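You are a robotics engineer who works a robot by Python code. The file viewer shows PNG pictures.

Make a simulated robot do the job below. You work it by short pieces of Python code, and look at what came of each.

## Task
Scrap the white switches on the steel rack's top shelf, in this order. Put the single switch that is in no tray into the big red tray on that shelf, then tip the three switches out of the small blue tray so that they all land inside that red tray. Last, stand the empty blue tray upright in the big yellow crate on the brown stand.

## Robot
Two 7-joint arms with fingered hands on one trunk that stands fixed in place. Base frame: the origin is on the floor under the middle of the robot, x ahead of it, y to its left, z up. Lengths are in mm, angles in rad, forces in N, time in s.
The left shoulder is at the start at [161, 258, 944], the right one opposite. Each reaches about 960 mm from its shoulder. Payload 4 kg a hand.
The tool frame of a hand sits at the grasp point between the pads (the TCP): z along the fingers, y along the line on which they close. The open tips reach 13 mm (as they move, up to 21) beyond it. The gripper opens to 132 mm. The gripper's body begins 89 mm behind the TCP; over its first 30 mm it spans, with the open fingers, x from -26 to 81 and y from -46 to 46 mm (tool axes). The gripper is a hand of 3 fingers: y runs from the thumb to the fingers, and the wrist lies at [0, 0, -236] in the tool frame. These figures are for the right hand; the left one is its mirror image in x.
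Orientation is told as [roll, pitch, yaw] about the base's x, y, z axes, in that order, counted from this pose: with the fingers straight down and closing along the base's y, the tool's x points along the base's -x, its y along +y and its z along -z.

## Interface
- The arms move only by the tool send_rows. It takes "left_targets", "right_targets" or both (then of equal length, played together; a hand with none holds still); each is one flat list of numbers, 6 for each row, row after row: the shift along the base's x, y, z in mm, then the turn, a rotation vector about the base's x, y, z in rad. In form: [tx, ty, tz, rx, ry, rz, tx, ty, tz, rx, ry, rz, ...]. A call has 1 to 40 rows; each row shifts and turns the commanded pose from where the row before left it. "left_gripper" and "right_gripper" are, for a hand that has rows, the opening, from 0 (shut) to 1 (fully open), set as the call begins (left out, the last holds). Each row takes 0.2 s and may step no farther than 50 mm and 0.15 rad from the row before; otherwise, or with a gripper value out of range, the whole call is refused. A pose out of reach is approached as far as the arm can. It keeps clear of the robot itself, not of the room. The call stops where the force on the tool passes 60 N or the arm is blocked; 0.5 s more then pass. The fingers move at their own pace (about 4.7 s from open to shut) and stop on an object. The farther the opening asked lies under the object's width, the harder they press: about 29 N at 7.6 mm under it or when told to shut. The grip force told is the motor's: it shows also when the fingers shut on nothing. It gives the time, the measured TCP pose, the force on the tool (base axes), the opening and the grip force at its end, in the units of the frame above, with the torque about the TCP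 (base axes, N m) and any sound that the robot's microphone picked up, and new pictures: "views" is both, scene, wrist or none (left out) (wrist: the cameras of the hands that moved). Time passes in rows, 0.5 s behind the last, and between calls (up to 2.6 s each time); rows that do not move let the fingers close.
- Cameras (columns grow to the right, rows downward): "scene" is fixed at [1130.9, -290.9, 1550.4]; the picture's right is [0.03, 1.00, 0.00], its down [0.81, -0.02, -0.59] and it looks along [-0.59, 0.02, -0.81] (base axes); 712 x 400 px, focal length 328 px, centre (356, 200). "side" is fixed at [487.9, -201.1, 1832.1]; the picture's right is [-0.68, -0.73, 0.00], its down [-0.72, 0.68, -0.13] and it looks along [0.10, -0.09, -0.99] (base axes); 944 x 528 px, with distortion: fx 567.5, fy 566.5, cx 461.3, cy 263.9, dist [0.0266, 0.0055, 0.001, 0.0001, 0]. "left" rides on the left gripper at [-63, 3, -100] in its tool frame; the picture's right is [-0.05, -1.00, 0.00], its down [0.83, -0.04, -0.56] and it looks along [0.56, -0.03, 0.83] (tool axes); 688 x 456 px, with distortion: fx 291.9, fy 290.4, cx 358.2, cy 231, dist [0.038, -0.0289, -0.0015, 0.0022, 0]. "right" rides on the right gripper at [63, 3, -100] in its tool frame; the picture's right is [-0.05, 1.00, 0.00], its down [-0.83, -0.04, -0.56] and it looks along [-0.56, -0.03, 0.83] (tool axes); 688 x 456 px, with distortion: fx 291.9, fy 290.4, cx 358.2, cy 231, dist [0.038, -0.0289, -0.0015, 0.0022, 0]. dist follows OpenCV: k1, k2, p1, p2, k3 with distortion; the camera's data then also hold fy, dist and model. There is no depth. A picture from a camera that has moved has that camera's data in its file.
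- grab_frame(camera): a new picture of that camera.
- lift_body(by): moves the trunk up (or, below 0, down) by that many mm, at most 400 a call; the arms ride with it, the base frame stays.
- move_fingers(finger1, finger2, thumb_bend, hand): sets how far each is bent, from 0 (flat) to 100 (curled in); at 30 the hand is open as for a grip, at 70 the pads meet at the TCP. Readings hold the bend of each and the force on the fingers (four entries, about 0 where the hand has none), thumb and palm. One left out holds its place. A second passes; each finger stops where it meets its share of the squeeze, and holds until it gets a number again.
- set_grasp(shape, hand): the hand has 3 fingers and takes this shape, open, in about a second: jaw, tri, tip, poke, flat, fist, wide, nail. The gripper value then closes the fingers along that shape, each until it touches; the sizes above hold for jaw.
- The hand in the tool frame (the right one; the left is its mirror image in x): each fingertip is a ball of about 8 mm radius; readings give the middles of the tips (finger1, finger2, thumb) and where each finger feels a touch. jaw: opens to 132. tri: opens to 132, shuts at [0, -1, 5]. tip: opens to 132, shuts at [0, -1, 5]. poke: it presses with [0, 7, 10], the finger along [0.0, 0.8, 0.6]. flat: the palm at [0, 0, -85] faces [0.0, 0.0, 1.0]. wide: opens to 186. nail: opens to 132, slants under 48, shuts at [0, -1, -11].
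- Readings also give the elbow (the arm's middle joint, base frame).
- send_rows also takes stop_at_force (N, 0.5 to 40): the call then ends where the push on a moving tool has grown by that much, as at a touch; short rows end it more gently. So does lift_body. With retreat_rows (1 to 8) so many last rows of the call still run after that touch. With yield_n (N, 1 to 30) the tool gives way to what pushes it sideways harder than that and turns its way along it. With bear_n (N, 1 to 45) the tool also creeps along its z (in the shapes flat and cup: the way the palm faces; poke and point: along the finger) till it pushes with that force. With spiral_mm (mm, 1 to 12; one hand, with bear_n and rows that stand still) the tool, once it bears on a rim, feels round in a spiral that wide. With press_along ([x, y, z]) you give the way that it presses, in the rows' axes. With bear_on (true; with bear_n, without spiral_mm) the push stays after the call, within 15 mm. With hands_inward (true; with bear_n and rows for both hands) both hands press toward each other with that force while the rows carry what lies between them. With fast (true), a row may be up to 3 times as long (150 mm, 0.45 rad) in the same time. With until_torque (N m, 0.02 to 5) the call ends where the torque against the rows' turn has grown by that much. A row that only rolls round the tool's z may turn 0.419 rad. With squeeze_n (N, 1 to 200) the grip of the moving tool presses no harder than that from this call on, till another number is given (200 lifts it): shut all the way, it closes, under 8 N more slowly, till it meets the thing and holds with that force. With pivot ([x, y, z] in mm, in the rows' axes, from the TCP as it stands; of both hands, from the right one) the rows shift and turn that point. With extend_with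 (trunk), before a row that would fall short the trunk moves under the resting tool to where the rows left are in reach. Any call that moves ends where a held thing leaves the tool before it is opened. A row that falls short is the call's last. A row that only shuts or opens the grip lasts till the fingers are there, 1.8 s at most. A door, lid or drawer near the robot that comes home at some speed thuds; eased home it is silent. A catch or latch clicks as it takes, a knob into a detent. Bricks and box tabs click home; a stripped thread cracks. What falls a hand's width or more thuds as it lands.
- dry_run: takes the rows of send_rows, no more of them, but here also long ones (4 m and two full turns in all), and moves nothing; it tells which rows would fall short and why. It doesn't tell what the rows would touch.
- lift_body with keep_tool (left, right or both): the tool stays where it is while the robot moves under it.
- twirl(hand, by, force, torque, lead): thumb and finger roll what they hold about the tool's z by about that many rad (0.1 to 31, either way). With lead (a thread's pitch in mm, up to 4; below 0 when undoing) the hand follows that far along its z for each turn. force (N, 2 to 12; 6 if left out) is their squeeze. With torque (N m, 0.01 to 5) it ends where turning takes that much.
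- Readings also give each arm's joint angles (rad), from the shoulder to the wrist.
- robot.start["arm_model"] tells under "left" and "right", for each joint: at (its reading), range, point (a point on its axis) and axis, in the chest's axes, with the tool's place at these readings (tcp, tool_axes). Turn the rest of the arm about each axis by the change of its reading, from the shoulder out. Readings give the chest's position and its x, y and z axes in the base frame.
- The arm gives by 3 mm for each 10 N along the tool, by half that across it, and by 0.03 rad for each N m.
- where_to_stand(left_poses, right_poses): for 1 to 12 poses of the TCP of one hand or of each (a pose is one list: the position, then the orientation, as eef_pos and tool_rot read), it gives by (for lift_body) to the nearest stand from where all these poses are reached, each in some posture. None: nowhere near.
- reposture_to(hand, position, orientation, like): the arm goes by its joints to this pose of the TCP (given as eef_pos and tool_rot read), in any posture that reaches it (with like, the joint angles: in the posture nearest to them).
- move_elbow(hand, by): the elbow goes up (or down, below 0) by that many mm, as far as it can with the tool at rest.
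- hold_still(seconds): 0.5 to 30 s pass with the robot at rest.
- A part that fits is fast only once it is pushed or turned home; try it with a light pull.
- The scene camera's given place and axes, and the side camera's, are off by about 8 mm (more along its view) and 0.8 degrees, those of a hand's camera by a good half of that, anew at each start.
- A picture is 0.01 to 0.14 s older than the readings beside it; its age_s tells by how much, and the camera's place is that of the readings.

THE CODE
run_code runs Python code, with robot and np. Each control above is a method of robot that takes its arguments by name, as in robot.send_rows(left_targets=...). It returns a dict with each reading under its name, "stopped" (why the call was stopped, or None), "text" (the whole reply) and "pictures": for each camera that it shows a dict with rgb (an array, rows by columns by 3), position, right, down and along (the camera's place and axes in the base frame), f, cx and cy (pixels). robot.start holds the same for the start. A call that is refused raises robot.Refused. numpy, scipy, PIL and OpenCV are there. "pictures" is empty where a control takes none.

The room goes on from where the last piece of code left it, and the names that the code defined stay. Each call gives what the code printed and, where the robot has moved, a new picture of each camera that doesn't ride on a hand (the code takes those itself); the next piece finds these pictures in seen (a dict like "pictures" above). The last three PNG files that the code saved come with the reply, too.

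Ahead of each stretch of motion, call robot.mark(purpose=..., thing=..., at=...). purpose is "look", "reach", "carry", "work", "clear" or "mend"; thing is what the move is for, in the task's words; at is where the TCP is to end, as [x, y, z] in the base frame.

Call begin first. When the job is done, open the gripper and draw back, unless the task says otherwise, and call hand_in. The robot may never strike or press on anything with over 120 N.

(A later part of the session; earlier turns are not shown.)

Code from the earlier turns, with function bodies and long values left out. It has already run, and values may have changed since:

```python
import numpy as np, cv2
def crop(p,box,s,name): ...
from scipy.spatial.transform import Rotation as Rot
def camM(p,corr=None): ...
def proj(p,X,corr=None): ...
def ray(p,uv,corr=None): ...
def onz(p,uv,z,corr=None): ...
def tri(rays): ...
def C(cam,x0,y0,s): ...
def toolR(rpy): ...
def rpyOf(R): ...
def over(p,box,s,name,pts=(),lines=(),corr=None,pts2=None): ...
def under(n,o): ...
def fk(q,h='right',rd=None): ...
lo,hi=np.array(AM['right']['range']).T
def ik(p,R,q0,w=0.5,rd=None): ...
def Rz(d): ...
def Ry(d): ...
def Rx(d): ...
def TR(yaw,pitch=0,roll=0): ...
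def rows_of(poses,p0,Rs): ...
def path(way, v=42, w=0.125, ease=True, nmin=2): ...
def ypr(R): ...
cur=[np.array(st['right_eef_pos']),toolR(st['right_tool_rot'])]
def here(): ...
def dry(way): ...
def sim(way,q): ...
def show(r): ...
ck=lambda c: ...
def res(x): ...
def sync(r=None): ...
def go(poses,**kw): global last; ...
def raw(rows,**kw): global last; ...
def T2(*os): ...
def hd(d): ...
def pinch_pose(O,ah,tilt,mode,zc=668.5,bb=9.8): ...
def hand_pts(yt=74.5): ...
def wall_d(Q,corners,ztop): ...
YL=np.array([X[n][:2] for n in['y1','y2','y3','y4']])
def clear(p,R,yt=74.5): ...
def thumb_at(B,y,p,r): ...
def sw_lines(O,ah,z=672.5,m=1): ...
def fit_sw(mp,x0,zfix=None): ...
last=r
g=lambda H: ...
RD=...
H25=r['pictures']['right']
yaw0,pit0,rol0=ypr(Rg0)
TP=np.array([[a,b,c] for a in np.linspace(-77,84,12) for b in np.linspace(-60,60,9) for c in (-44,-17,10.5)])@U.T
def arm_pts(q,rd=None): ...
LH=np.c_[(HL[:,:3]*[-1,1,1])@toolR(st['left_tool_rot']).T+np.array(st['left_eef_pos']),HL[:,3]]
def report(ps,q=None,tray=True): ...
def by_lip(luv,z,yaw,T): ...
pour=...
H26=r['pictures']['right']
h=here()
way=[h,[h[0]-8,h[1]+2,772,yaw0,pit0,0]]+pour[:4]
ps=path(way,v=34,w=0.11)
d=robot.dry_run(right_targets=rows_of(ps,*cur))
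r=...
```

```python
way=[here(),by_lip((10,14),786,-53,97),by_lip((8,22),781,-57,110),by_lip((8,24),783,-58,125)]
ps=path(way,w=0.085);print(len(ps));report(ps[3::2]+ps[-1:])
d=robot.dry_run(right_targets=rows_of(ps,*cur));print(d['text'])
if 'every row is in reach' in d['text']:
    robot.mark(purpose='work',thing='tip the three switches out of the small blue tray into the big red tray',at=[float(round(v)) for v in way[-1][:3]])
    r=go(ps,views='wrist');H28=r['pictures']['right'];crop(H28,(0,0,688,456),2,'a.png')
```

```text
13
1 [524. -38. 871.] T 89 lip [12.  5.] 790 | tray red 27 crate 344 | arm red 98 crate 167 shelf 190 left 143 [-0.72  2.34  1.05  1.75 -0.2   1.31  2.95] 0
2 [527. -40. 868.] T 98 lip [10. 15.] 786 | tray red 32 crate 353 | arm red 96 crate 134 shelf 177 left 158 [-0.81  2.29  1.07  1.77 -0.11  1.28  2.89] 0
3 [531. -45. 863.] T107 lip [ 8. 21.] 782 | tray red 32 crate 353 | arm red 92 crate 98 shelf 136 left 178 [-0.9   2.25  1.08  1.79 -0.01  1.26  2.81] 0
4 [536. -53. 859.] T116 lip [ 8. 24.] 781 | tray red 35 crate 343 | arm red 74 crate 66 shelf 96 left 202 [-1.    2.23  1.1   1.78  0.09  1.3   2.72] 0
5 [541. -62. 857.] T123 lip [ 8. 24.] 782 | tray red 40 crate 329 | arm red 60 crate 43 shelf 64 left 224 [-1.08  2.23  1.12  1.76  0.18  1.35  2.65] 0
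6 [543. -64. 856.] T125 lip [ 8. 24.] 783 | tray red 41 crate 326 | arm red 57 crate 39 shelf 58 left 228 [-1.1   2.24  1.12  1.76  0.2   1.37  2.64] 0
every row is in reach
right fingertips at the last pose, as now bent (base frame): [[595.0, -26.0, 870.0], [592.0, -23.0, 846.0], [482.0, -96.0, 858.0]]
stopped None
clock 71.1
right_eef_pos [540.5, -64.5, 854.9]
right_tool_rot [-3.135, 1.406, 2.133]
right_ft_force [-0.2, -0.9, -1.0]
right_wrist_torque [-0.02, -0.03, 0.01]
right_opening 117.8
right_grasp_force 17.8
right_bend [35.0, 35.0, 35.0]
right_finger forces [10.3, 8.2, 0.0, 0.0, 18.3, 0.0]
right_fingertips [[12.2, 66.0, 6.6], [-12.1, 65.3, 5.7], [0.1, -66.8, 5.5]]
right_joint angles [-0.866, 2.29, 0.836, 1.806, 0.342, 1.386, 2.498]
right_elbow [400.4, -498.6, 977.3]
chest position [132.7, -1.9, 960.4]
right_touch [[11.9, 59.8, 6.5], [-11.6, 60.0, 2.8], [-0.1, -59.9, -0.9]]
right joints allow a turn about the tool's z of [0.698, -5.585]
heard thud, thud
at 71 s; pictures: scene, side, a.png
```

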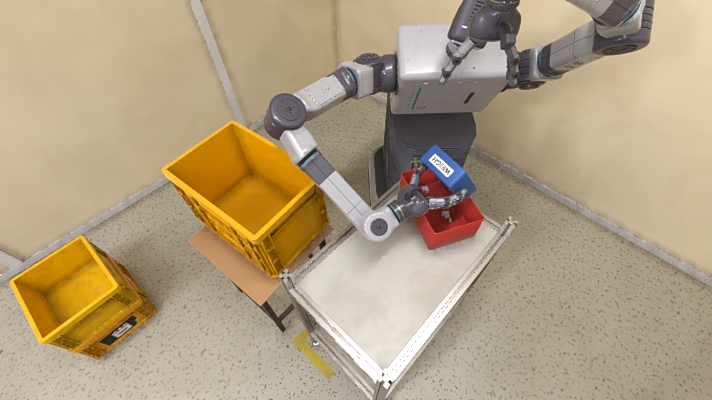

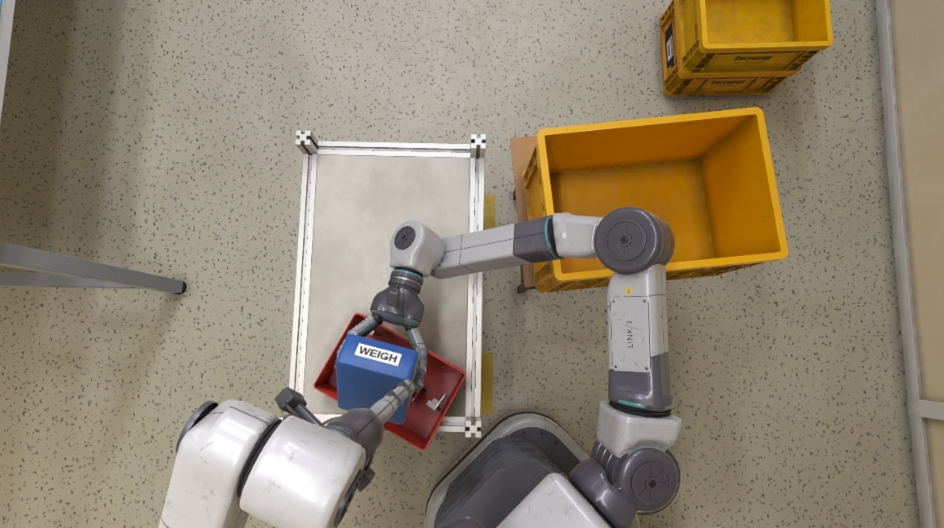

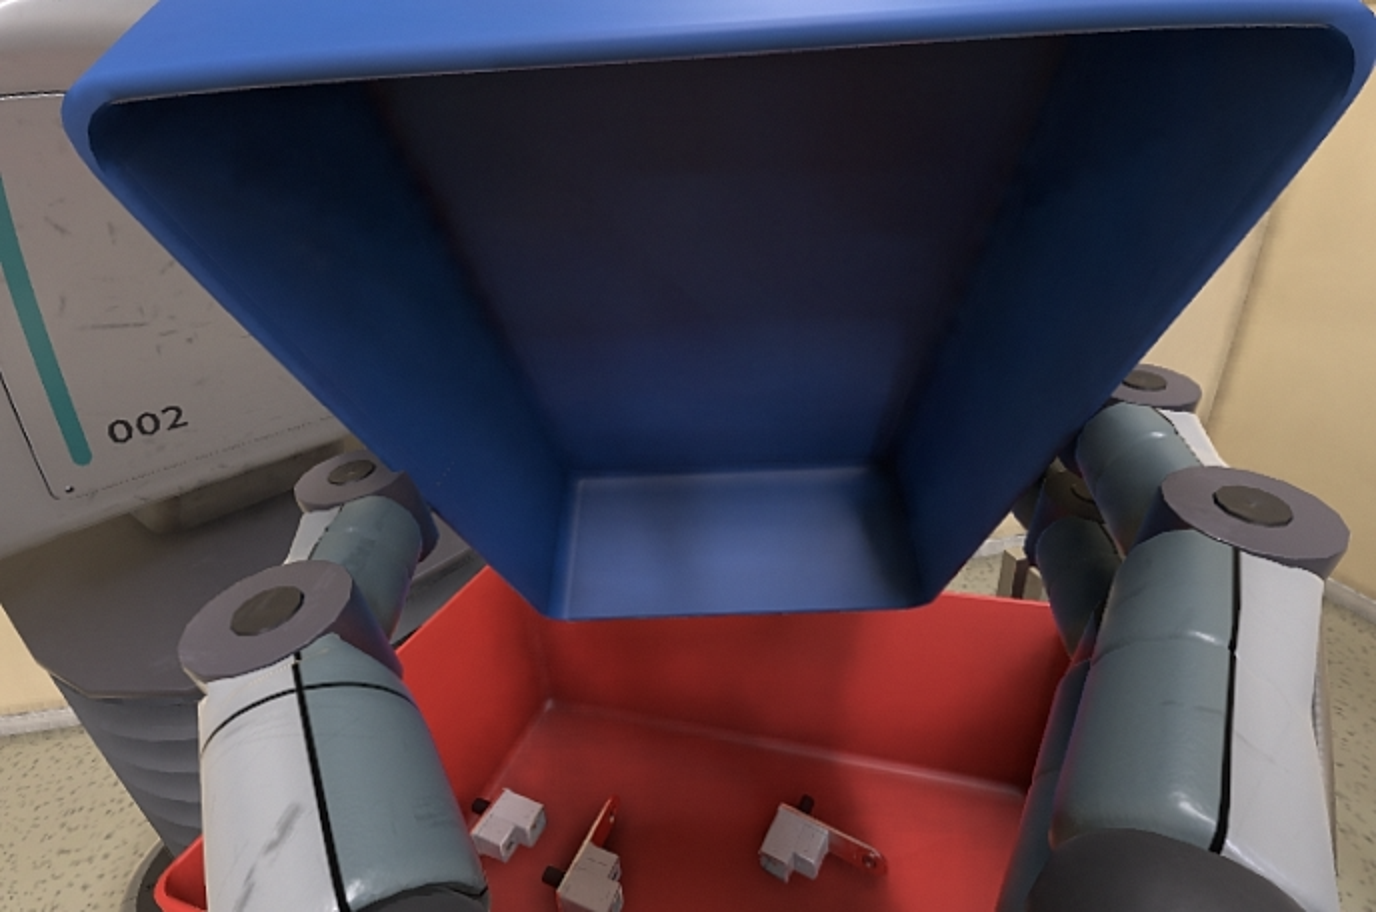

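```python
def ypr(R):
    y,p,r=np.degrees(rpyOf(R))[::-1]
    if abs(r)>90: y,p,r=(y%360)-180,180-p,(r%360)-180
    return np.array([y,p,r])
h=here();print(np.round(h,1))
Yc=YL.mean(0);tg=Yc+35*hd(52.4)[:2];print(Yc,tg)
toc=[[555,-140,885,-46,58,0],[555,-330,895,-8,8,0],[500,-540,868,32,-20,0],[tg[0],tg[1],835,50,pit0,0]]
way=[h]+toc+[[tg[0],tg[1],760,52,pit0,0],[tg[0],tg[1],554,52,pit0,0]]
ps=path(way,v=38,w=0.125);print(len(ps));report(ps)
d=robot.dry_run(right_targets=rows_of(ps[:40],*cur));print(d['text'])
```

```text
[540.5 -64.5 854.9 -57.8  99.4   0.4]
[ 426.175 -671.311] [ 447.53  -643.581]
35
1 [542. -67. 857.] T122 lip [ 7. 17.] 782 | tray red 42 crate 326 | arm red 64 crate 77 shelf 73 left 222 [-0.85  2.3   0.83  1.78  0.32  1.39  2.52] 0
2 [544. -73. 861.] T118 lip [8. 5.] 784 | tray red 48 crate 325 | arm red 75 crate 90 shelf 94 left 212 [-0.8   2.29  0.81  1.77  0.27  1.39  2.56] 0
3 [547. -84. 867.] T111 lip [ 10. -15.] 787 | tray red 52 crate 319 | arm red 89 crate 112 shelf 126 left 197 [-0.72  2.3   0.79  1.74  0.19  1.41  2.62] 0
4 [550. -95. 873.] T104 lip [ 12. -36.] 791 | tray red 37 crate 306 | arm red 99 crate 135 shelf 159 left 184 [-0.64  2.31  0.77  1.7   0.11  1.44  2.67] 0
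5 [ 552. -108.  878.] T 98 lip [ 13. -58.] 795 | tray red 33 crate 289 | arm red 104 crate 159 shelf 191 left 172 [-0.58  2.32  0.75  1.67  0.03  1.48  2.71] 0
6 [ 554. -122.  882.] T 91 lip [ 14. -81.] 800 | tray red 38 crate 269 | arm red 106 crate 183 shelf 200 left 161 [-0.52  2.34  0.73  1.64 -0.05  1.52  2.73] 0
7 [ 555. -137.  885.] T 84 lip [  15. -104.] 804 | tray red 37 crate 249 | arm red 106 crate 204 shelf 203 left 152 [-0.46  2.35  0.72  1.61 -0.14  1.56  2.73] 0
8 [ 555. -154.  887.] T 78 lip [  15. -127.] 809 | tray red 36 crate 230 | arm red 107 crate 224 shelf 206 left 144 [-0.4   2.36  0.71  1.6  -0.22  1.59  2.72] 0
9 [ 555. -172.  888.] T 72 lip [  15. -150.] 814 | tray red 36 crate 214 | arm red 109 crate 233 shelf 208 left 139 [-0.36  2.36  0.7   1.59 -0.31  1.63  2.69] 0
10 [ 555. -191.  890.] T 66 lip [  16. -173.] 819 | tray red 41 crate 200 | arm red 114 crate 217 shelf 210 left 136 [-0.31  2.36  0.69  1.58 -0.4   1.66  2.65] 0
11 [ 555. -211.  891.] T 60 lip [  17. -196.] 825 | tray red 57 crate 184 | arm red 120 crate 200 shelf 212 left 136 [-0.26  2.35  0.69  1.59 -0.5   1.68  2.6 ] 0
12 [ 555. -232.  893.] T 55 lip [  17. -218.] 832 | tray red 77 crate 167 | arm red 128 crate 185 shelf 214 left 140 [-0.22  2.33  0.69  1.61 -0.59  1.7   2.54] 0
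13 [ 555. -254.  894.] T 49 lip [  18. -239.] 838 | tray red 98 crate 153 | arm red 138 crate 171 shelf 216 left 149 [-0.17  2.3   0.68  1.63 -0.69  1.7   2.47] 0
14 [ 555. -277.  894.] T 44 lip [  18. -259.] 845 | tray red 118 crate 141 | arm red 148 crate 158 shelf 217 left 163 [-0.12  2.26  0.68  1.66 -0.79  1.71  2.39] 0
15 [ 555. -301.  895.] T 39 lip [  17. -280.] 851 | tray red 138 crate 128 | arm red 159 crate 146 shelf 219 left 175 [-0.07  2.2   0.68  1.7  -0.89  1.71  2.31] 0
16 [ 555. -326.  895.] T 34 lip [  15. -300.] 858 | tray red 158 crate 114 | arm red 173 crate 135 shelf 220 left 182 [-0.02  2.12  0.67  1.74 -0.99  1.71  2.21] 0
17 [ 554. -352.  894.] T 29 lip [  12. -320.] 863 | tray red 178 crate 100 | arm red 189 crate 124 shelf 220 left 194 [ 0.04  2.03  0.67  1.78 -1.09  1.71  2.11] 0
18 [ 550. -380.  892.] T 25 lip [   4. -338.] 868 | tray red 198 crate 86 | arm red 206 crate 113 shelf 219 left 213 [ 0.11  1.91  0.66  1.82 -1.2   1.73  1.99] 0
19 [ 543. -408.  889.] T 20 lip [  -8. -356.] 871 | tray red 220 crate 73 | arm red 224 crate 103 shelf 215 left 240 [ 0.17  1.76  0.67  1.86 -1.31  1.77  1.86] 0
20 [ 535. -438.  886.] T 16 lip [ -22. -374.] 873 | tray red 242 crate 61 | arm red 244 crate 95 shelf 210 left 273 [ 0.22  1.59  0.71  1.89 -1.42  1.83  1.7 ] 0
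21 [ 525. -468.  881.] T 12 lip [ -40. -392.] 874 | tray red 260 crate 52 | arm red 266 crate 92 shelf 190 left 313 [ 0.24  1.43  0.79  1.89 -1.52  1.9   1.51] 0
22 [ 514. -501.  875.] T  9 lip [ -61. -411.] 873 | tray red 279 crate 45 | arm red 285 crate 82 shelf 148 left 336 [ 0.24  1.29  0.88  1.87 -1.59  1.96  1.29] 0
23 [ 502. -535.  869.] T  6 lip [ -85. -431.] 871 | tray red 300 crate 39 | arm red 285 crate 76 shelf 120 left 336 [ 0.23  1.2   0.96  1.81 -1.62  2.    1.06] 0
24 [ 487. -569.  863.] T  4 lip [-111. -451.] 868 | tray red 321 crate 37 | arm red 285 crate 76 shelf 113 left 336 [ 0.14  1.16  1.07  1.73 -1.61  2.01  0.85] 0
25 [ 471. -602.  857.] T  2 lip [-140. -470.] 864 | tray red 343 crate 45 | arm red 285 crate 81 shelf 115 left 336 [ 0.02  1.15  1.17  1.64 -1.58  2.01  0.65] 0
26 [ 454. -633.  846.] T  1 lip [-170. -488.] 856 | tray red 368 crate 71 | arm red 285 crate 81 shelf 121 left 336 [-0.09  1.14  1.26  1.54 -1.55  2.01  0.45] 0
27 [ 448. -644.  815.] T  0 lip [-181. -492.] 826 | tray red 374 crate 73 | arm red 285 crate 65 shelf 110 left 336 [-0.11  1.1   1.23  1.51 -1.57  1.99  0.33] 0
28 [ 448. -644.  778.] T  0 lip [-182. -491.] 788 | tray red 374 crate 74 | arm red 285 crate 58 shelf 97 left 336 [-0.12  1.05  1.18  1.53 -1.59  1.93  0.27] 0
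29 [ 448. -644.  741.] T  0 lip [-182. -491.] 751 | tray red 374 crate 74 | arm red 285 crate 41 shelf 62 left 336 [-0.13  1.    1.13  1.54 -1.61  1.87  0.23] 0
30 [ 448. -644.  703.] T  0 lip [-182. -491.] 714 | tray red 374 crate 74 | arm red 285 crate 19 shelf 25 left 336 [-0.14  0.96  1.07  1.53 -1.64  1.81  0.19] 0
31 [ 448. -644.  666.] T  0 lip [-182. -491.] 676 | tray red 374 crate 74 | arm red 285 crate -1 shelf -11 left 336 [-0.14  0.93  1.02  1.52 -1.66  1.75  0.15] 0
32 [ 448. -644.  629.] T  0 lip [-182. -491.] 639 | tray red 374 crate 74 | arm red 285 crate -28 shelf -49 left 336 [-0.13  0.89  0.95  1.5  -1.69  1.68  0.11] 0
33 [ 448. -644.  591.] T  0 lip [-182. -491.] 602 | tray red 374 crate 74 | arm red 285 crate -36 shelf -86 left 336 [-0.11  0.87  0.89  1.46 -1.71  1.62  0.07] 0
34 [ 448. -644.  566.] T  0 lip [-182. -491.] 577 | tray red 374 crate 74 | arm red 285 crate -33 shelf -111 left 336 [-0.1   0.85  0.85  1.43 -1.72  1.58  0.04] 0
35 [ 448. -644.  554.] T  0 lip [-182. -491.] 565 | tray red 374 crate 74 | arm red 285 crate -32 shelf -123 left 336 [-0.09  0.84  0.82  1.42 -1.73  1.56  0.02] 0
every row is in reach
right fingertips at the last pose, as now bent (base frame): [[391.0, -609.0, 546.0], [405.0, -593.0, 556.0], [502.0, -683.0, 552.0]]
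at 71 s; pictures: scene, side
```

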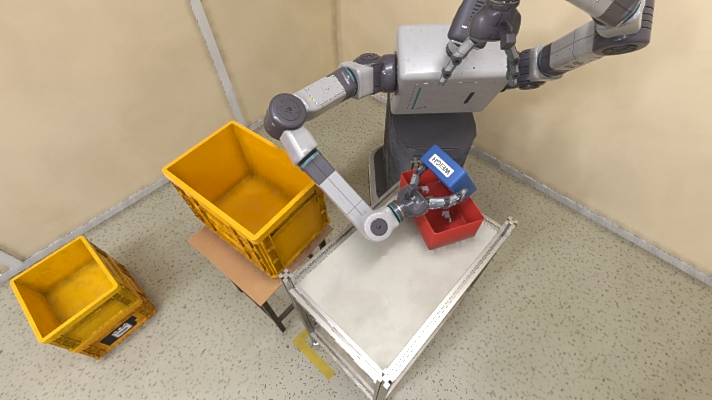

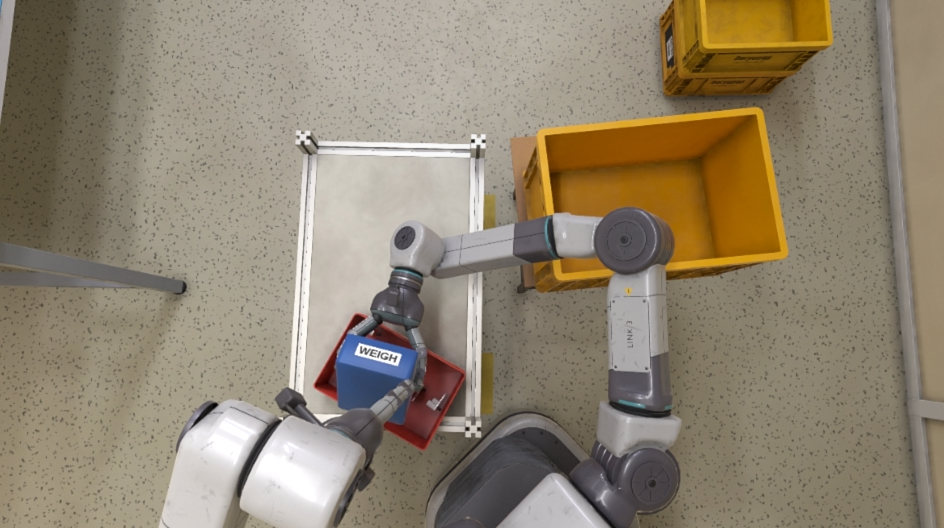

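```python
def jac(q):
    p,R,pts,ax=fk(q,rd=last);return p,R,np.r_[np.cross(ax,p-pts).T,300*ax.T]
def step(q,p,R):
    q=q.copy()
    for it in range(12):
        a,Bm,J=jac(q);e=np.r_[p-a,300*Rot.from_matrix(R@Bm.T).as_rotvec()]
        if np.linalg.norm(e)<0.05: break
        free=np.ones(7)
        for _ in range(3):
            Jf=J*free;dq=Jf.T@np.linalg.solve(Jf@Jf.T+25*np.eye(6),e)
            bad=((q+dq>hi)|(q+dq<lo))&(free>0)
            if not bad.any(): break
            free[bad]=0
        q=np.clip(q+dq,lo,hi)
    return q
def crate_clear(q,p,R):
    Hh=hand_pts(74.5);Hh[Hh[:,3]>50,3]=48
    Q=np.r_[np.c_[Hh[:,:3]@R.T+p,Hh[:,3]],arm_pts(q)]
    out=Yc+(YL-Yc)*1.09
    return min((wall_d(Q,YL,777)-Q[:,3]).min(),(wall_d(Q,out,777)-Q[:,3]).min()),wall_d(TP@R.T+p,YL,777).min()
def trial(mid,yaw,off,lat=0):
    t=Yc+off*hd(52.4)[:2]+lat*hd(-37.6)[:2]
    way=[here()]+mid+[[t[0],t[1],800,yaw,pit0,0],[t[0],t[1],554,yaw,pit0,0]]
    ps=path(way,v=38,w=0.125);q=np.array(last['right_joint angles']);m=[];el=[]
    for p,R in ps: q=step(q,p,R);m.append(crate_clear(q,p,R));el.append(fk(q,rd=last)[2][3][2])
    print(len(ps),'yaw',yaw,'off',off,lat,'min',np.min(m,0).round(),'q',q.round(2),'elb',fk(q,rd=last)[2][3].round());return way
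for name,mid in dict(A=toc[:3],
  B=[[565,-140,885,-46,58,0],[640,-330,885,-15,8,0],[590,-560,865,10,-18,0],[490,-640,850,18,pit0,0]],
  C=[[560,-140,885,-48,62,0],[600,-350,900,-35,25,0],[540,-580,885,-20,0,0],[460,-660,850,0,-18,0]],
  D=[[565,-140,885,-46,58,0],[680,-330,880,-15,5,0],[640,-600,860,10,-20,0],[500,-670,852,18,pit0,0]]).items():
    print(name)
    for yaw,off,lat in ((20,25,10),(50,35,10)): trial(mid,yaw,off,lat)
```

```text
A
35 yaw 20 off 25 10 min [-41.  29.] q [ 0.    0.61  0.97  1.59 -2.    1.53  0.51] elb [  57. -475.  702.]
34 yaw 50 off 35 10 min [-41.  30.] q [-0.02  0.82  0.83  1.39 -1.79  1.6   0.04] elb [  78. -522.  744.]
B
35 yaw 20 off 25 10 min [-42.  25.] q [ 0.06  0.58  0.99  1.6  -2.06  1.58  0.49] elb [  66. -465.  690.]
38 yaw 50 off 35 10 min [-42.  28.] q [-0.    0.81  0.83  1.4  -1.81  1.61  0.04] elb [  80. -520.  741.]
C
34 yaw 20 off 25 10 min [-15.  23.] q [ 1.83  1.99 -1.98  1.61 -0.99  0.69  0.44] elb [  51. -580.  957.]
38 yaw 50 off 35 10 min [ 8. 23.] q [ 1.67  1.86 -1.88  1.45 -0.78  0.91 -0.15] elb [  97. -593.  960.]
D
37 yaw 20 off 25 10 min [-41.  21.] q [ 0.    0.61  0.97  1.59 -2.01  1.53  0.51] elb [  57. -474.  702.]
40 yaw 50 off 35 10 min [-41.  23.] q [-0.01  0.82  0.83  1.4  -1.8   1.6   0.04] elb [  79. -522.  744.]
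at 71 s; pictures: none, as the robot has not moved
```

```python
def nullscan(q,p,R,n=14,s=0.25):
    out=[]
    for sg in (1,-1):
        qq=step(np.array(q,float),p,R);v0=None
        for i in range(n):
            v=np.linalg.svd(jac(qq)[2])[2][-1]
            v=v*sg if v0 is None else v*np.sign(v@v0);v0=v
            q2=qq+s*v
            if (q2>hi).any() or (q2<lo).any(): break
            qq=step(q2,p,R);out.append((fk(qq,rd=last)[2][3].round(),qq.round(2),round(crate_clear(qq,p,R)[0])))
    for o in sorted(out,key=lambda o:o[1][0]): print('   ',*o)
for yaw,off,lat in ((20,25,10),(50,35,10)):
    t=Yc+off*hd(52.4)[:2]+lat*hd(-37.6)[:2];print(yaw,t)
    nullscan([1.2,2.2,-1.5,1.5,-0.8,0.6,0.2],np.r_[t,554],TR(yaw,pit0,0),n=8,s=0.35)
for name,mid in dict(
  E=[[560,-140,885,-48,66,0],[570,-330,905,-42,40,0],[510,-560,900,-25,15,0],[455,-650,860,10,-12,0]],
  F=[[560,-140,885,-48,66,0],[545,-320,905,-35,40,0],[490,-540,900,0,15,0],[455,-640,860,35,-12,0]],
  G=[[550,-140,885,-50,66,0],[520,-300,900,-42,30,0],[480,-520,890,-20,5,0],[455,-640,850,20,-15,0]],
  H=[[550,-140,885,-50,66,0],[520,-300,900,-42,30,0],[470,-520,890,-25,5,0],[450,-640,835,-5,-15,0]]).items():
    print(name)
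    for yaw,off,lat in ((20,25,10),(50,35,10)): trial(mid,yaw,off,lat)
```

```text
20 [ 449.352 -657.605]
    [ 276. -534. 1109.] [-0.03  2.27 -0.97  1.94  1.16  0.52 -1.08] -19
    [ 236. -550. 1104.] [ 0.15  2.19 -1.05  1.92  0.94  0.43 -0.95] -22
    [ 204. -561. 1095.] [ 0.3   2.13 -1.13  1.89  0.7   0.38 -0.78] -24
    [ 179. -569. 1084.] [ 0.45  2.08 -1.21  1.85  0.46  0.36 -0.6 ] -23
    [ 158. -574. 1072.] [ 0.59  2.04 -1.29  1.81  0.23  0.37 -0.42] -19
    [ 138. -579. 1058.] [ 0.75  2.01 -1.38  1.76 -0.    0.39 -0.23] -14
    [ 120. -582. 1043.] [ 0.92  1.99 -1.48  1.72 -0.23  0.42 -0.06] -15
    [ 102. -584. 1026.] [ 1.11  1.97 -1.59  1.69 -0.43  0.47  0.1 ] -15
    [  68. -583.  985.] [ 1.56  1.97 -1.84  1.63 -0.8   0.6   0.34] -13
    [  52. -580.  959.] [ 1.81  1.99 -1.97  1.61 -0.97  0.68  0.44] -14
    [  37. -575.  928.] [ 2.06  2.03 -2.09  1.59 -1.14  0.78  0.51] -23
    [  24. -565.  890.] [ 2.31  2.1  -2.18  1.58 -1.31  0.9   0.57] -34
    [  17. -550.  844.] [ 2.54  2.19 -2.24  1.58 -1.48  1.05  0.6 ] -37
    [  19. -529.  794.] [ 2.77  2.3  -2.25  1.58 -1.66  1.21  0.6 ] -41
50 [ 455.453 -649.682]
    [ 319. -526. 1086.] [-0.25  2.31 -0.91  1.73  0.87  0.81 -1.21] 28
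    [ 276. -547. 1085.] [-0.09  2.2  -0.93  1.7   0.64  0.73 -1.07] 29
    [ 239. -563. 1077.] [ 0.08  2.11 -0.97  1.66  0.4   0.7  -0.91] 27
    [ 207. -574. 1064.] [ 0.26  2.03 -1.04  1.61  0.17  0.69 -0.75] 26
    [ 180. -583. 1048.] [ 0.45  1.97 -1.12  1.57 -0.04  0.7  -0.6 ] 26
    [ 157. -588. 1030.] [ 0.67  1.91 -1.24  1.54 -0.23  0.73 -0.48] 24
    [ 138. -591. 1013.] [ 0.91  1.88 -1.38  1.51 -0.4   0.77 -0.37] 20
    [ 122. -593.  995.] [ 1.17  1.86 -1.55  1.48 -0.54  0.82 -0.28] 16
    [  96. -592.  958.] [ 1.69  1.86 -1.89  1.45 -0.79  0.92 -0.15] 7
    [  85. -590.  936.] [ 1.96  1.88 -2.06  1.43 -0.92  0.98 -0.09] -2
    [  74. -586.  910.] [ 2.22  1.92 -2.2   1.41 -1.05  1.06 -0.04] -14
    [  65. -578.  876.] [ 2.48  1.99 -2.31  1.4  -1.21  1.16  0.01] -29
    [  60. -565.  835.] [ 2.72  2.08 -2.36  1.39 -1.39  1.29  0.05] -40
    [  64. -546.  790.] [ 2.93  2.2  -2.36  1.39 -1.59  1.44  0.06] -41
E
34 yaw 20 off 25 10 min [-16.  29.] q [ 1.85  1.99 -2.    1.6  -1.01  0.7   0.45] elb [  49. -580.  954.]
38 yaw 50 off 35 10 min [ 5. 33.] q [ 1.76  1.86 -1.94  1.44 -0.82  0.93 -0.13] elb [  93. -592.  953.]
F
35 yaw 20 off 25 10 min [-14.  29.] q [ 1.79  1.99 -1.96  1.61 -0.96  0.67  0.43] elb [  53. -581.  961.]
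34 yaw 50 off 35 10 min [ 7. 33.] q [ 1.7   1.86 -1.9   1.44 -0.79  0.92 -0.15] elb [  96. -592.  957.]
G
33 yaw 20 off 25 10 min [-15.  29.] q [ 1.84  1.99 -1.99  1.61 -0.99  0.69  0.45] elb [  50. -580.  956.]
36 yaw 50 off 35 10 min [ 5. 31.] q [ 1.76  1.86 -1.94  1.44 -0.82  0.93 -0.13] elb [  93. -592.  953.]
H
33 yaw 20 off 25 10 min [-17.  29.] q [ 1.89  2.   -2.01  1.6  -1.03  0.71  0.46] elb [  47. -579.  950.]
37 yaw 50 off 35 10 min [ 3. 31.] q [ 1.81  1.87 -1.97  1.44 -0.84  0.94 -0.12] elb [  91. -592.  949.]
at 71 s; pictures: none, as the robot has not moved
```

```python
midF=[[560,-140,885,-48,66,0],[545,-320,905,-35,40,0],[500,-530,902,0,15,0],[480,-630,862,38,-12,0]]
for yaw in (52,62,72):
    for off in (40,80):
        for lat in (20,38): trial(midF,yaw,off,lat)
```

```text
34 yaw 52 off 40 20 min [13. 34.] q [ 1.61  1.82 -1.83  1.41 -0.75  0.93 -0.19] elb [ 111. -595.  960.]
34 yaw 52 off 40 38 min [14. 34.] q [ 1.56  1.77 -1.78  1.34 -0.72  0.95 -0.21] elb [ 127. -597.  955.]
34 yaw 52 off 80 20 min [18. 34.] q [ 1.55  1.79 -1.75  1.47 -0.8   0.88 -0.09] elb [ 123. -597.  959.]
34 yaw 52 off 80 38 min [14. 34.] q [ 1.51  1.74 -1.7   1.4  -0.77  0.91 -0.11] elb [ 137. -598.  955.]
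36 yaw 62 off 40 20 min [23. 33.] q [ 1.54  1.77 -1.76  1.34 -0.74  1.02 -0.35] elb [ 128. -597.  957.]
36 yaw 62 off 40 38 min [15. 25.] q [ 1.49  1.72 -1.71  1.27 -0.72  1.05 -0.37] elb [ 143. -599.  951.]
36 yaw 62 off 80 20 min [28. 32.] q [ 1.49  1.74 -1.68  1.4  -0.79  0.98 -0.25] elb [ 138. -598.  956.]
36 yaw 62 off 80 38 min [15. 25.] q [ 1.44  1.7  -1.62  1.33 -0.77  1.01 -0.27] elb [ 152. -599.  949.]
37 yaw 72 off 40 20 min [31. 32.] q [ 1.47  1.72 -1.69  1.28 -0.76  1.11 -0.5 ] elb [ 144. -599.  952.]
37 yaw 72 off 40 38 min [13. 14.] q [ 1.42  1.67 -1.62  1.2  -0.75  1.14 -0.51] elb [ 159. -599.  945.]
37 yaw 72 off 80 20 min [31. 26.] q [ 1.43  1.7  -1.61  1.34 -0.8   1.08 -0.4 ] elb [ 153. -599.  950.]
37 yaw 72 off 80 38 min [13. 14.] q [ 1.37  1.65 -1.54  1.26 -0.8   1.11 -0.41] elb [ 167. -599.  942.]
at 71 s; pictures: none, as the robot has not moved
```

```python
tg=Yc+70*hd(52.4)[:2]+20*hd(-37.6)[:2];print(tg)
toc=[[560,-140,888,-48,66,0],[548,-320,910,-35,40,0],[512,-520,908,0,15,0],[488,-612,875,38,-11,0],[tg[0],tg[1],838,62,pit0,0]]
ps=path([here()]+toc,v=38,w=0.125);print(len(ps))
q=np.array(last['right_joint angles'])
for p,R in ps:
    q=step(q,p,R);Q=arm_pts(q);dl=(np.linalg.norm(Q[:,None,:3]-LH[None,:,:3],axis=2)-Q[:,None,3]-LH[None,:,3]).min()
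    print(p.round(),q.round(2),fk(q,rd=last)[2][3].round(),np.round(crate_clear(q,p,R)),round(wall_d(TP@R.T+p,RD,759).min()),round(dl))
print(robot.dry_run(right_targets=rows_of(ps+[(np.r_[tg,554],ps[-1][1])],*cur))['text'])
```

```text
[ 484.731 -628.054]
29
[543. -66. 857.] [-0.85  2.3   0.83  1.77  0.32  1.4   2.52] [ 406. -495.  979.] [ 68. 327.] 42 307
[547. -71. 862.] [-0.8   2.31  0.82  1.75  0.28  1.4   2.56] [ 405. -494.  992.] [ 84. 328.] 48 305
[552. -82. 869.] [-0.73  2.32  0.8   1.71  0.2   1.43  2.62] [ 402. -492. 1010.] [108. 322.] 54 294
[556. -98. 875.] [-0.66  2.32  0.77  1.67  0.12  1.48  2.67] [ 398. -491. 1027.] [131. 305.] 37 281
[ 559. -117.  882.] [-0.59  2.33  0.75  1.63  0.03  1.53  2.7 ] [ 392. -490. 1042.] [154. 282.] 38 270
[ 560. -140.  888.] [-0.52  2.33  0.74  1.59 -0.06  1.58  2.72] [ 385. -491. 1057.] [176. 255.] 45 261
[ 559. -171.  894.] [-0.45  2.31  0.72  1.56 -0.16  1.65  2.71] [ 373. -496. 1069.] [195. 222.] 48 257
[ 557. -207.  900.] [-0.39  2.27  0.7   1.54 -0.26  1.72  2.69] [ 359. -504. 1076.] [190. 188.] 56 260
[ 555. -244.  905.] [-0.34  2.24  0.68  1.52 -0.36  1.79  2.65] [ 345. -513. 1079.] [166. 159.] 82 268
[ 552. -281.  908.] [-0.29  2.2   0.67  1.49 -0.46  1.85  2.59] [ 331. -521. 1081.] [148. 129.] 115 279
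[ 548. -318.  910.] [-0.24  2.16  0.66  1.47 -0.57  1.91  2.52] [ 318. -529. 1081.] [133.  98.] 149 289
[ 544. -354.  910.] [-0.19  2.12  0.65  1.46 -0.69  1.96  2.42] [ 304. -538. 1079.] [123.  71.] 183 299
[ 538. -391.  910.] [-0.03  2.15  0.45  1.46 -0.74  1.95  2.22] [ 285. -535. 1102.] [121.  48.] 213 310
[ 532. -426.  910.] [ 0.03  2.1   0.44  1.46 -0.86  1.98  2.09] [ 269. -545. 1095.] [121.  39.] 241 321
[ 525. -459.  909.] [ 0.09  2.04  0.44  1.47 -0.99  2.    1.95] [ 253. -555. 1086.] [127.  40.] 267 332
[ 519. -487.  909.] [ 0.19  2.    0.38  1.48 -1.08  2.    1.81] [ 235. -562. 1080.] [124.  41.] 290 336
[ 514. -512.  908.] [ 0.29  1.94  0.34  1.5  -1.19  2.01  1.68] [ 217. -572. 1067.] [117.  43.] 310 336
[ 509. -532.  907.] [ 0.41  1.87  0.29  1.53 -1.28  2.01  1.56] [ 201. -580. 1049.] [115.  44.] 326 336
[ 505. -550.  905.] [ 0.59  1.79  0.18  1.56 -1.37  2.01  1.43] [ 185. -588. 1027.] [113.  45.] 340 336
[ 500. -567.  900.] [ 0.92  1.72 -0.07  1.58 -1.44  2.01  1.3 ] [ 171. -594. 1002.] [111.  44.] 349 336
[ 496. -582.  895.] [ 1.34  1.73 -0.48  1.59 -1.46  1.96  1.16] [ 152. -596.  990.] [112.  43.] 356 336
[ 493. -594.  888.] [ 1.37  1.83 -0.6   1.6  -1.36  1.82  1.  ] [ 125. -591. 1009.] [115.  45.] 362 336
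[ 490. -605.  882.] [ 1.42  1.89 -0.71  1.6  -1.28  1.72  0.84] [ 106. -587. 1015.] [106.  48.] 365 336
[ 488. -612.  875.] [ 1.47  1.93 -0.81  1.59 -1.22  1.66  0.68] [  94. -584. 1015.] [98. 51.] 366 336
[ 487. -618.  867.] [ 1.51  1.94 -0.89  1.56 -1.16  1.61  0.53] [  86. -583. 1013.] [89. 54.] 366 336
[ 486. -623.  859.] [ 1.55  1.95 -0.96  1.53 -1.09  1.59  0.37] [  84. -584. 1009.] [80. 57.] 365 336
[ 485. -627.  849.] [ 1.57  1.94 -1.03  1.49 -1.04  1.59  0.22] [  85. -585. 1003.] [71. 54.] 365 336
[ 485. -628.  842.] [ 1.58  1.93 -1.07  1.46 -1.    1.59  0.12] [  88. -586.  999.] [65. 48.] 364 336
[ 485. -628.  838.] [ 1.59  1.92 -1.09  1.44 -0.98  1.6   0.08] [  90. -587.  997.] [62. 45.] 363 336
every row is in reach
right fingertips at the last pose, as now bent (base frame): [[424.0, -604.0, 545.0], [435.0, -586.0, 556.0], [546.0, -658.0, 552.0]]
at 71 s; pictures: scene, side
```

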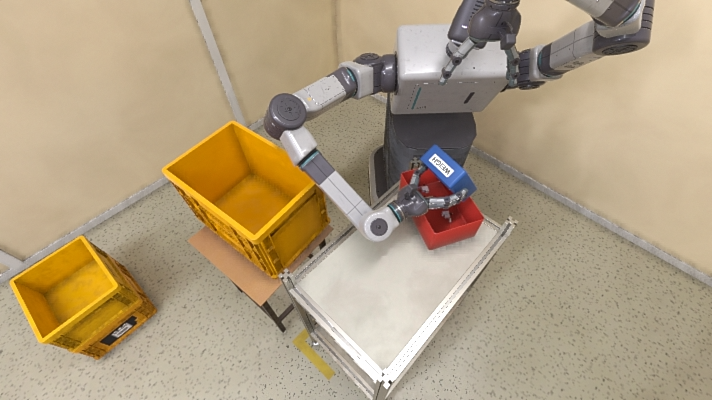

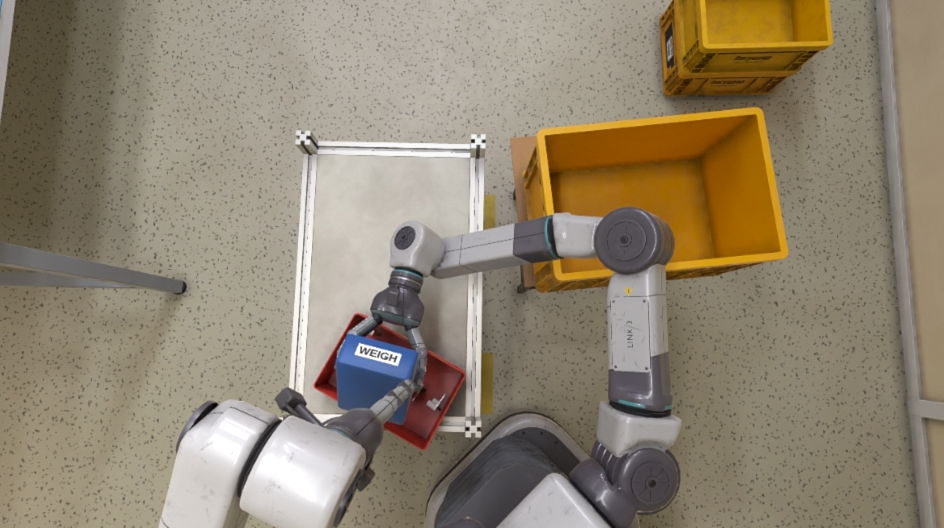

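```python
robot.mark(purpose='carry',thing='the empty blue tray, upright into the big yellow crate',at=[485,-628,554])
r=go(ps,views='wrist');H29=r['pictures']['right'];crop(H29,(0,0,688,456),2,'a.png')
S={c:robot.grab_frame(camera=c)['pictures'][c] for c in('side','scene')};crop(S['side'],(280,300,500,470),5,'b.png');crop(S['scene'],(380,140,540,270),7,'c.png')
q=np.array(last['right_joint angles'])
for z in np.linspace(cur[0][2],554,8):
    p=np.r_[cur[0][:2],z];q=step(q,p,cur[1]);print(p.round(),q.round(2),fk(q,rd=last)[2][3].round(),np.round(crate_clear(q,p,cur[1])))
```

```text
stopped None
clock 77.7
right_eef_pos [485.5, -629.8, 839.6]
right_tool_rot [0.003, -0.441, 1.08]
right_ft_force [0.3, 1.0, -0.6]
right_wrist_torque [-0.04, 0.02, 0.03]
right_opening 117.5
right_grasp_force 17.6
right_bend [35.0, 35.0, 35.0]
right_finger forces [10.2, 7.9, 0.0, 0.0, 17.9, 0.0]
right_fingertips [[12.6, 65.2, 5.6], [-12.1, 65.3, 5.7], [0.1, -66.8, 5.5]]
right_joint angles [1.422, 1.97, -0.997, 1.459, -0.899, 1.553, 0.047]
right_elbow [86.0, -580.7, 1020.4]
chest position [131.0, -1.8, 959.3]
right_touch [[12.7, 58.5, 6.1], [-12.3, 59.4, 4.0], [-0.4, -61.6, -0.3]]
right joints allow a turn about the tool's z of [3.665, -3.142]
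[ 486. -630.  840.] [ 1.41  1.95 -0.99  1.43 -0.91  1.56  0.04] [  91. -584. 1016.] [62. 45.]
[ 486. -630.  799.] [ 1.42  1.95 -1.1   1.46 -0.89  1.47  0.  ] [  89. -584. 1013.] [36. 41.]
[ 486. -630.  758.] [ 1.42  1.94 -1.19  1.48 -0.88  1.38 -0.04] [  90. -585. 1008.] [31. 41.]
[ 486. -630.  717.] [ 1.42  1.93 -1.28  1.49 -0.87  1.29 -0.08] [  95. -587. 1002.] [31. 41.]
[ 486. -630.  676.] [ 1.41  1.9  -1.36  1.48 -0.85  1.21 -0.13] [ 102. -590.  995.] [31. 41.]
[ 486. -630.  636.] [ 1.4   1.86 -1.44  1.46 -0.83  1.13 -0.18] [ 112. -593.  985.] [31. 41.]
[ 486. -630.  595.] [ 1.38  1.81 -1.52  1.43 -0.79  1.05 -0.23] [ 124. -596.  973.] [31. 41.]
[ 486. -630.  554.] [ 1.37  1.75 -1.59  1.38 -0.74  0.98 -0.29] [ 139. -598.  959.] [29. 41.]
at 78 s; pictures: scene, side, a.png, b.png, c.png
```

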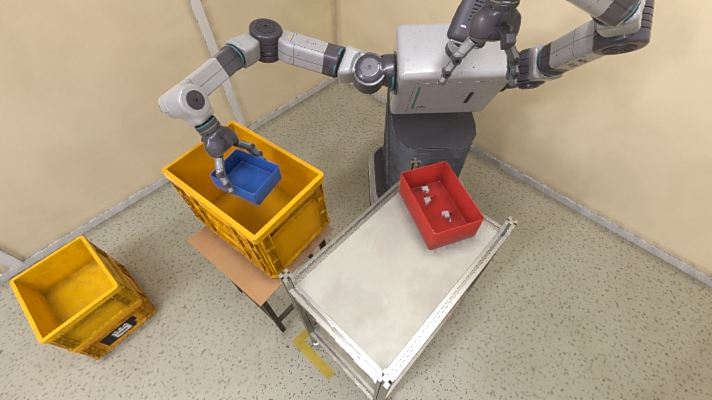

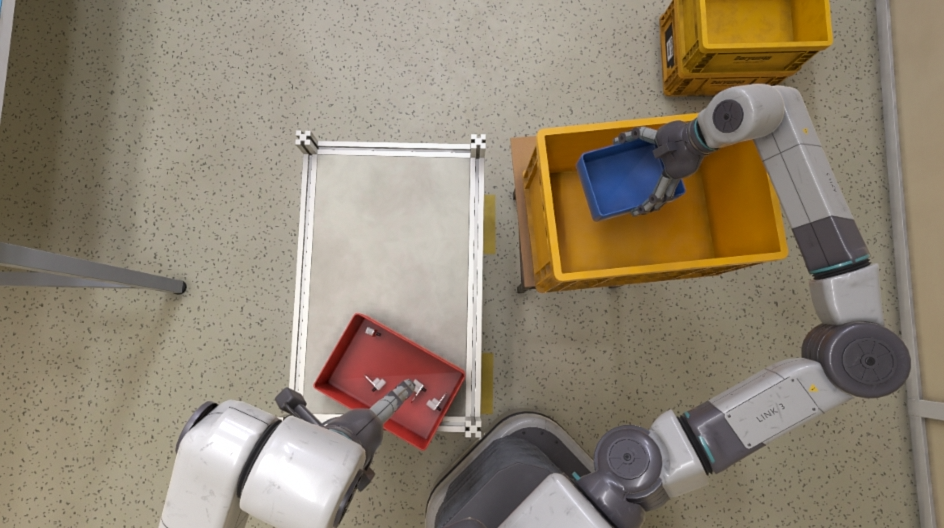

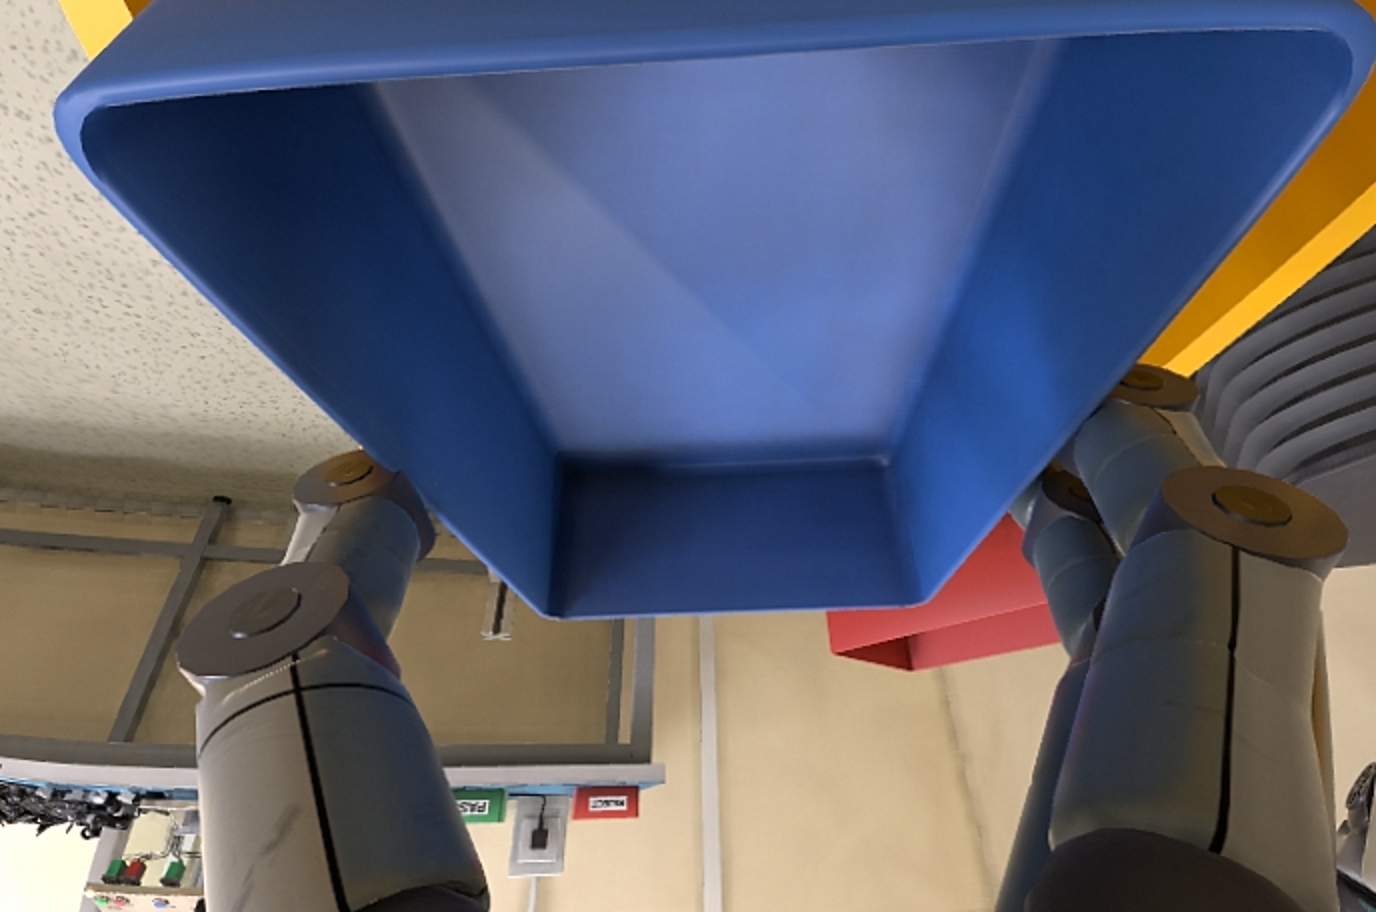

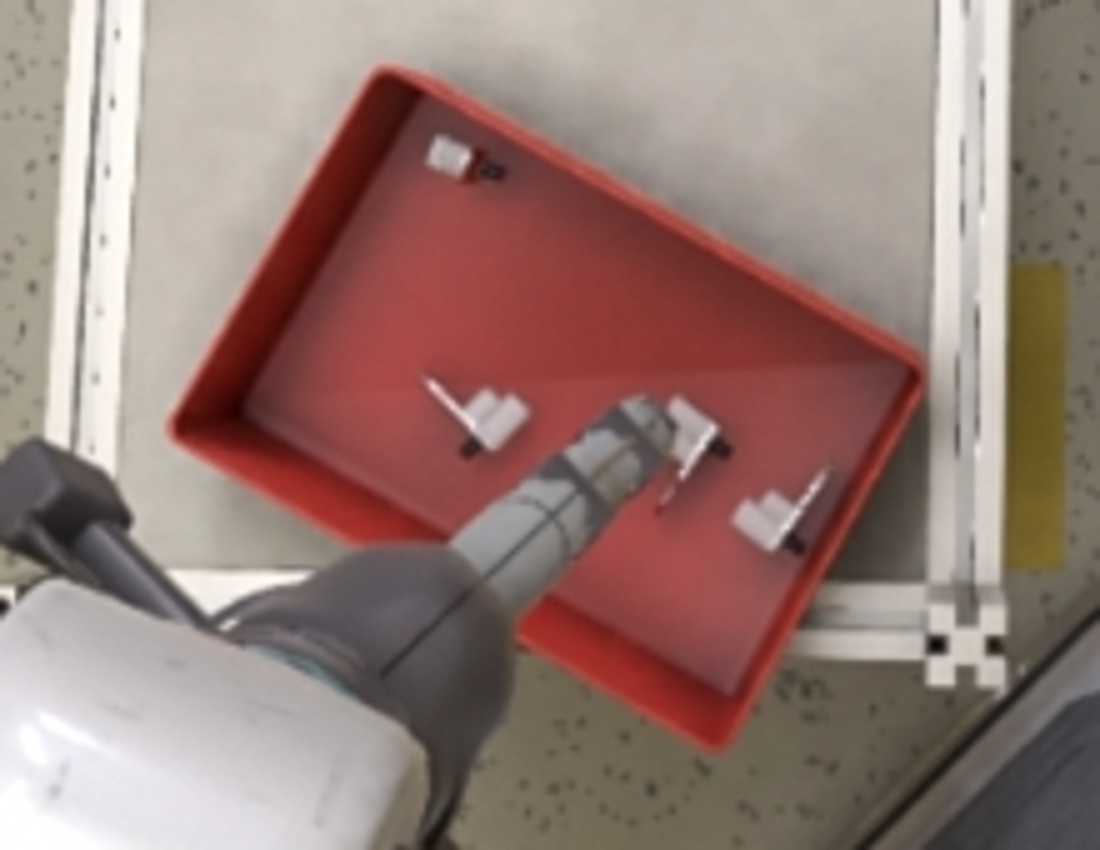

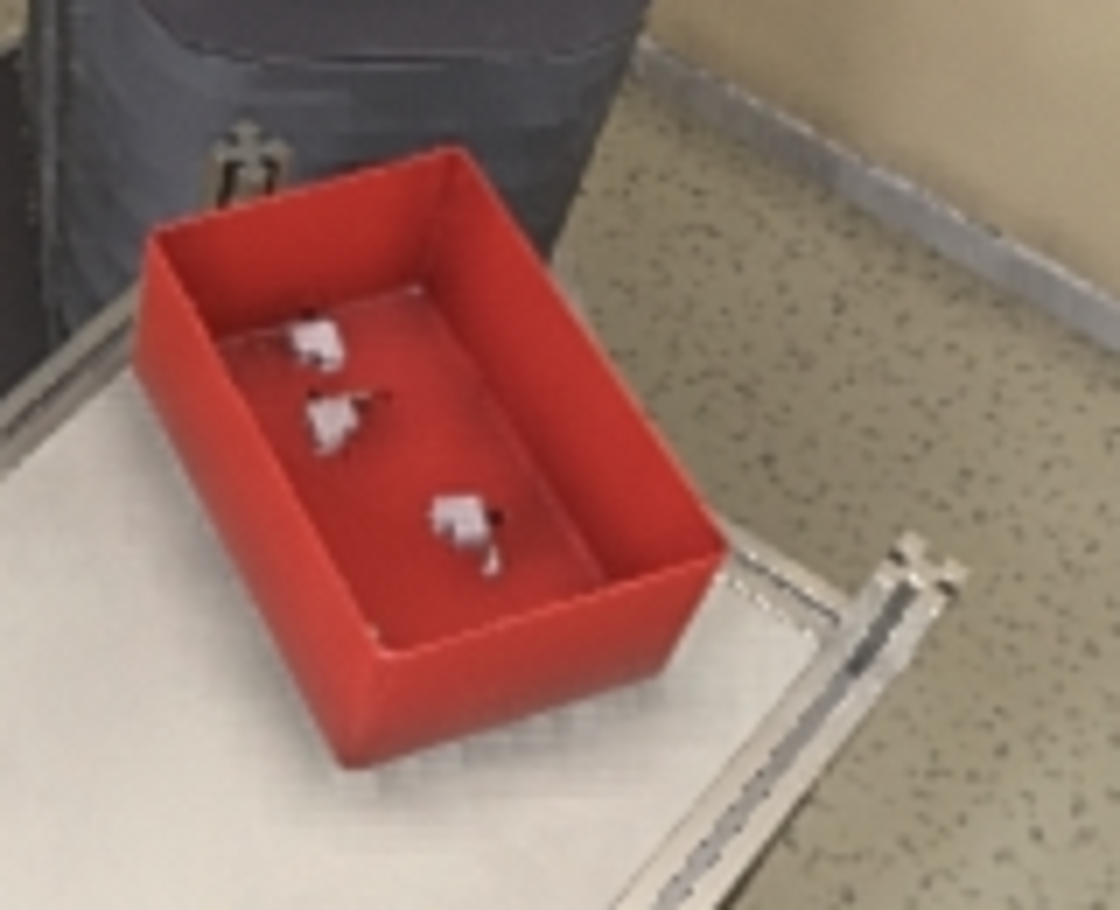

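```python
r=go(path([here(),[484,-628,588,62,pit0,0]],v=32),views='wrist')
q=np.array(last['right_joint angles']);print(crate_clear(q,*cur))
p=np.r_[cur[0][:2],545];q=step(q,p,cur[1]);print(crate_clear(q,p,cur[1]))
S={c:robot.grab_frame(camera=c)['pictures'][c] for c in('side','scene')};crop(S['side'],(500,90,860,360),3,'b.png');crop(S['scene'],(150,40,350,290),4,'c.png')
```

```text
stopped None
clock 80.2
right_eef_pos [483.1, -626.4, 588.7]
right_tool_rot [-0.003, -0.444, 1.081]
right_ft_force [0.3, 0.3, -0.4]
right_wrist_torque [0.03, 0.03, -0.02]
right_opening 117.5
right_grasp_force 17.7
right_bend [35.0, 35.0, 35.0]
right_finger forces [10.2, 8.0, 0.0, 0.1, 17.9, 0.1]
right_fingertips [[12.6, 65.2, 5.6], [-12.1, 65.3, 5.7], [0.1, -66.8, 5.5]]
right_joint angles [1.398, 1.826, -1.548, 1.461, -0.784, 1.023, -0.241]
right_elbow [118.3, -597.1, 976.9]
chest position [130.9, -1.8, 959.6]
right_touch [[12.4, 58.7, 6.6], [-11.8, 59.4, 3.8], [0.0, -60.9, -0.8]]
right joints allow a turn about the tool's z of [3.316, -2.793]
(np.float64(35.30538484218032), np.float64(41.842290097604504))
(np.float64(21.91627438361118), np.float64(41.842290097604504))
at 80 s; pictures: scene, side, b.png, c.png
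```

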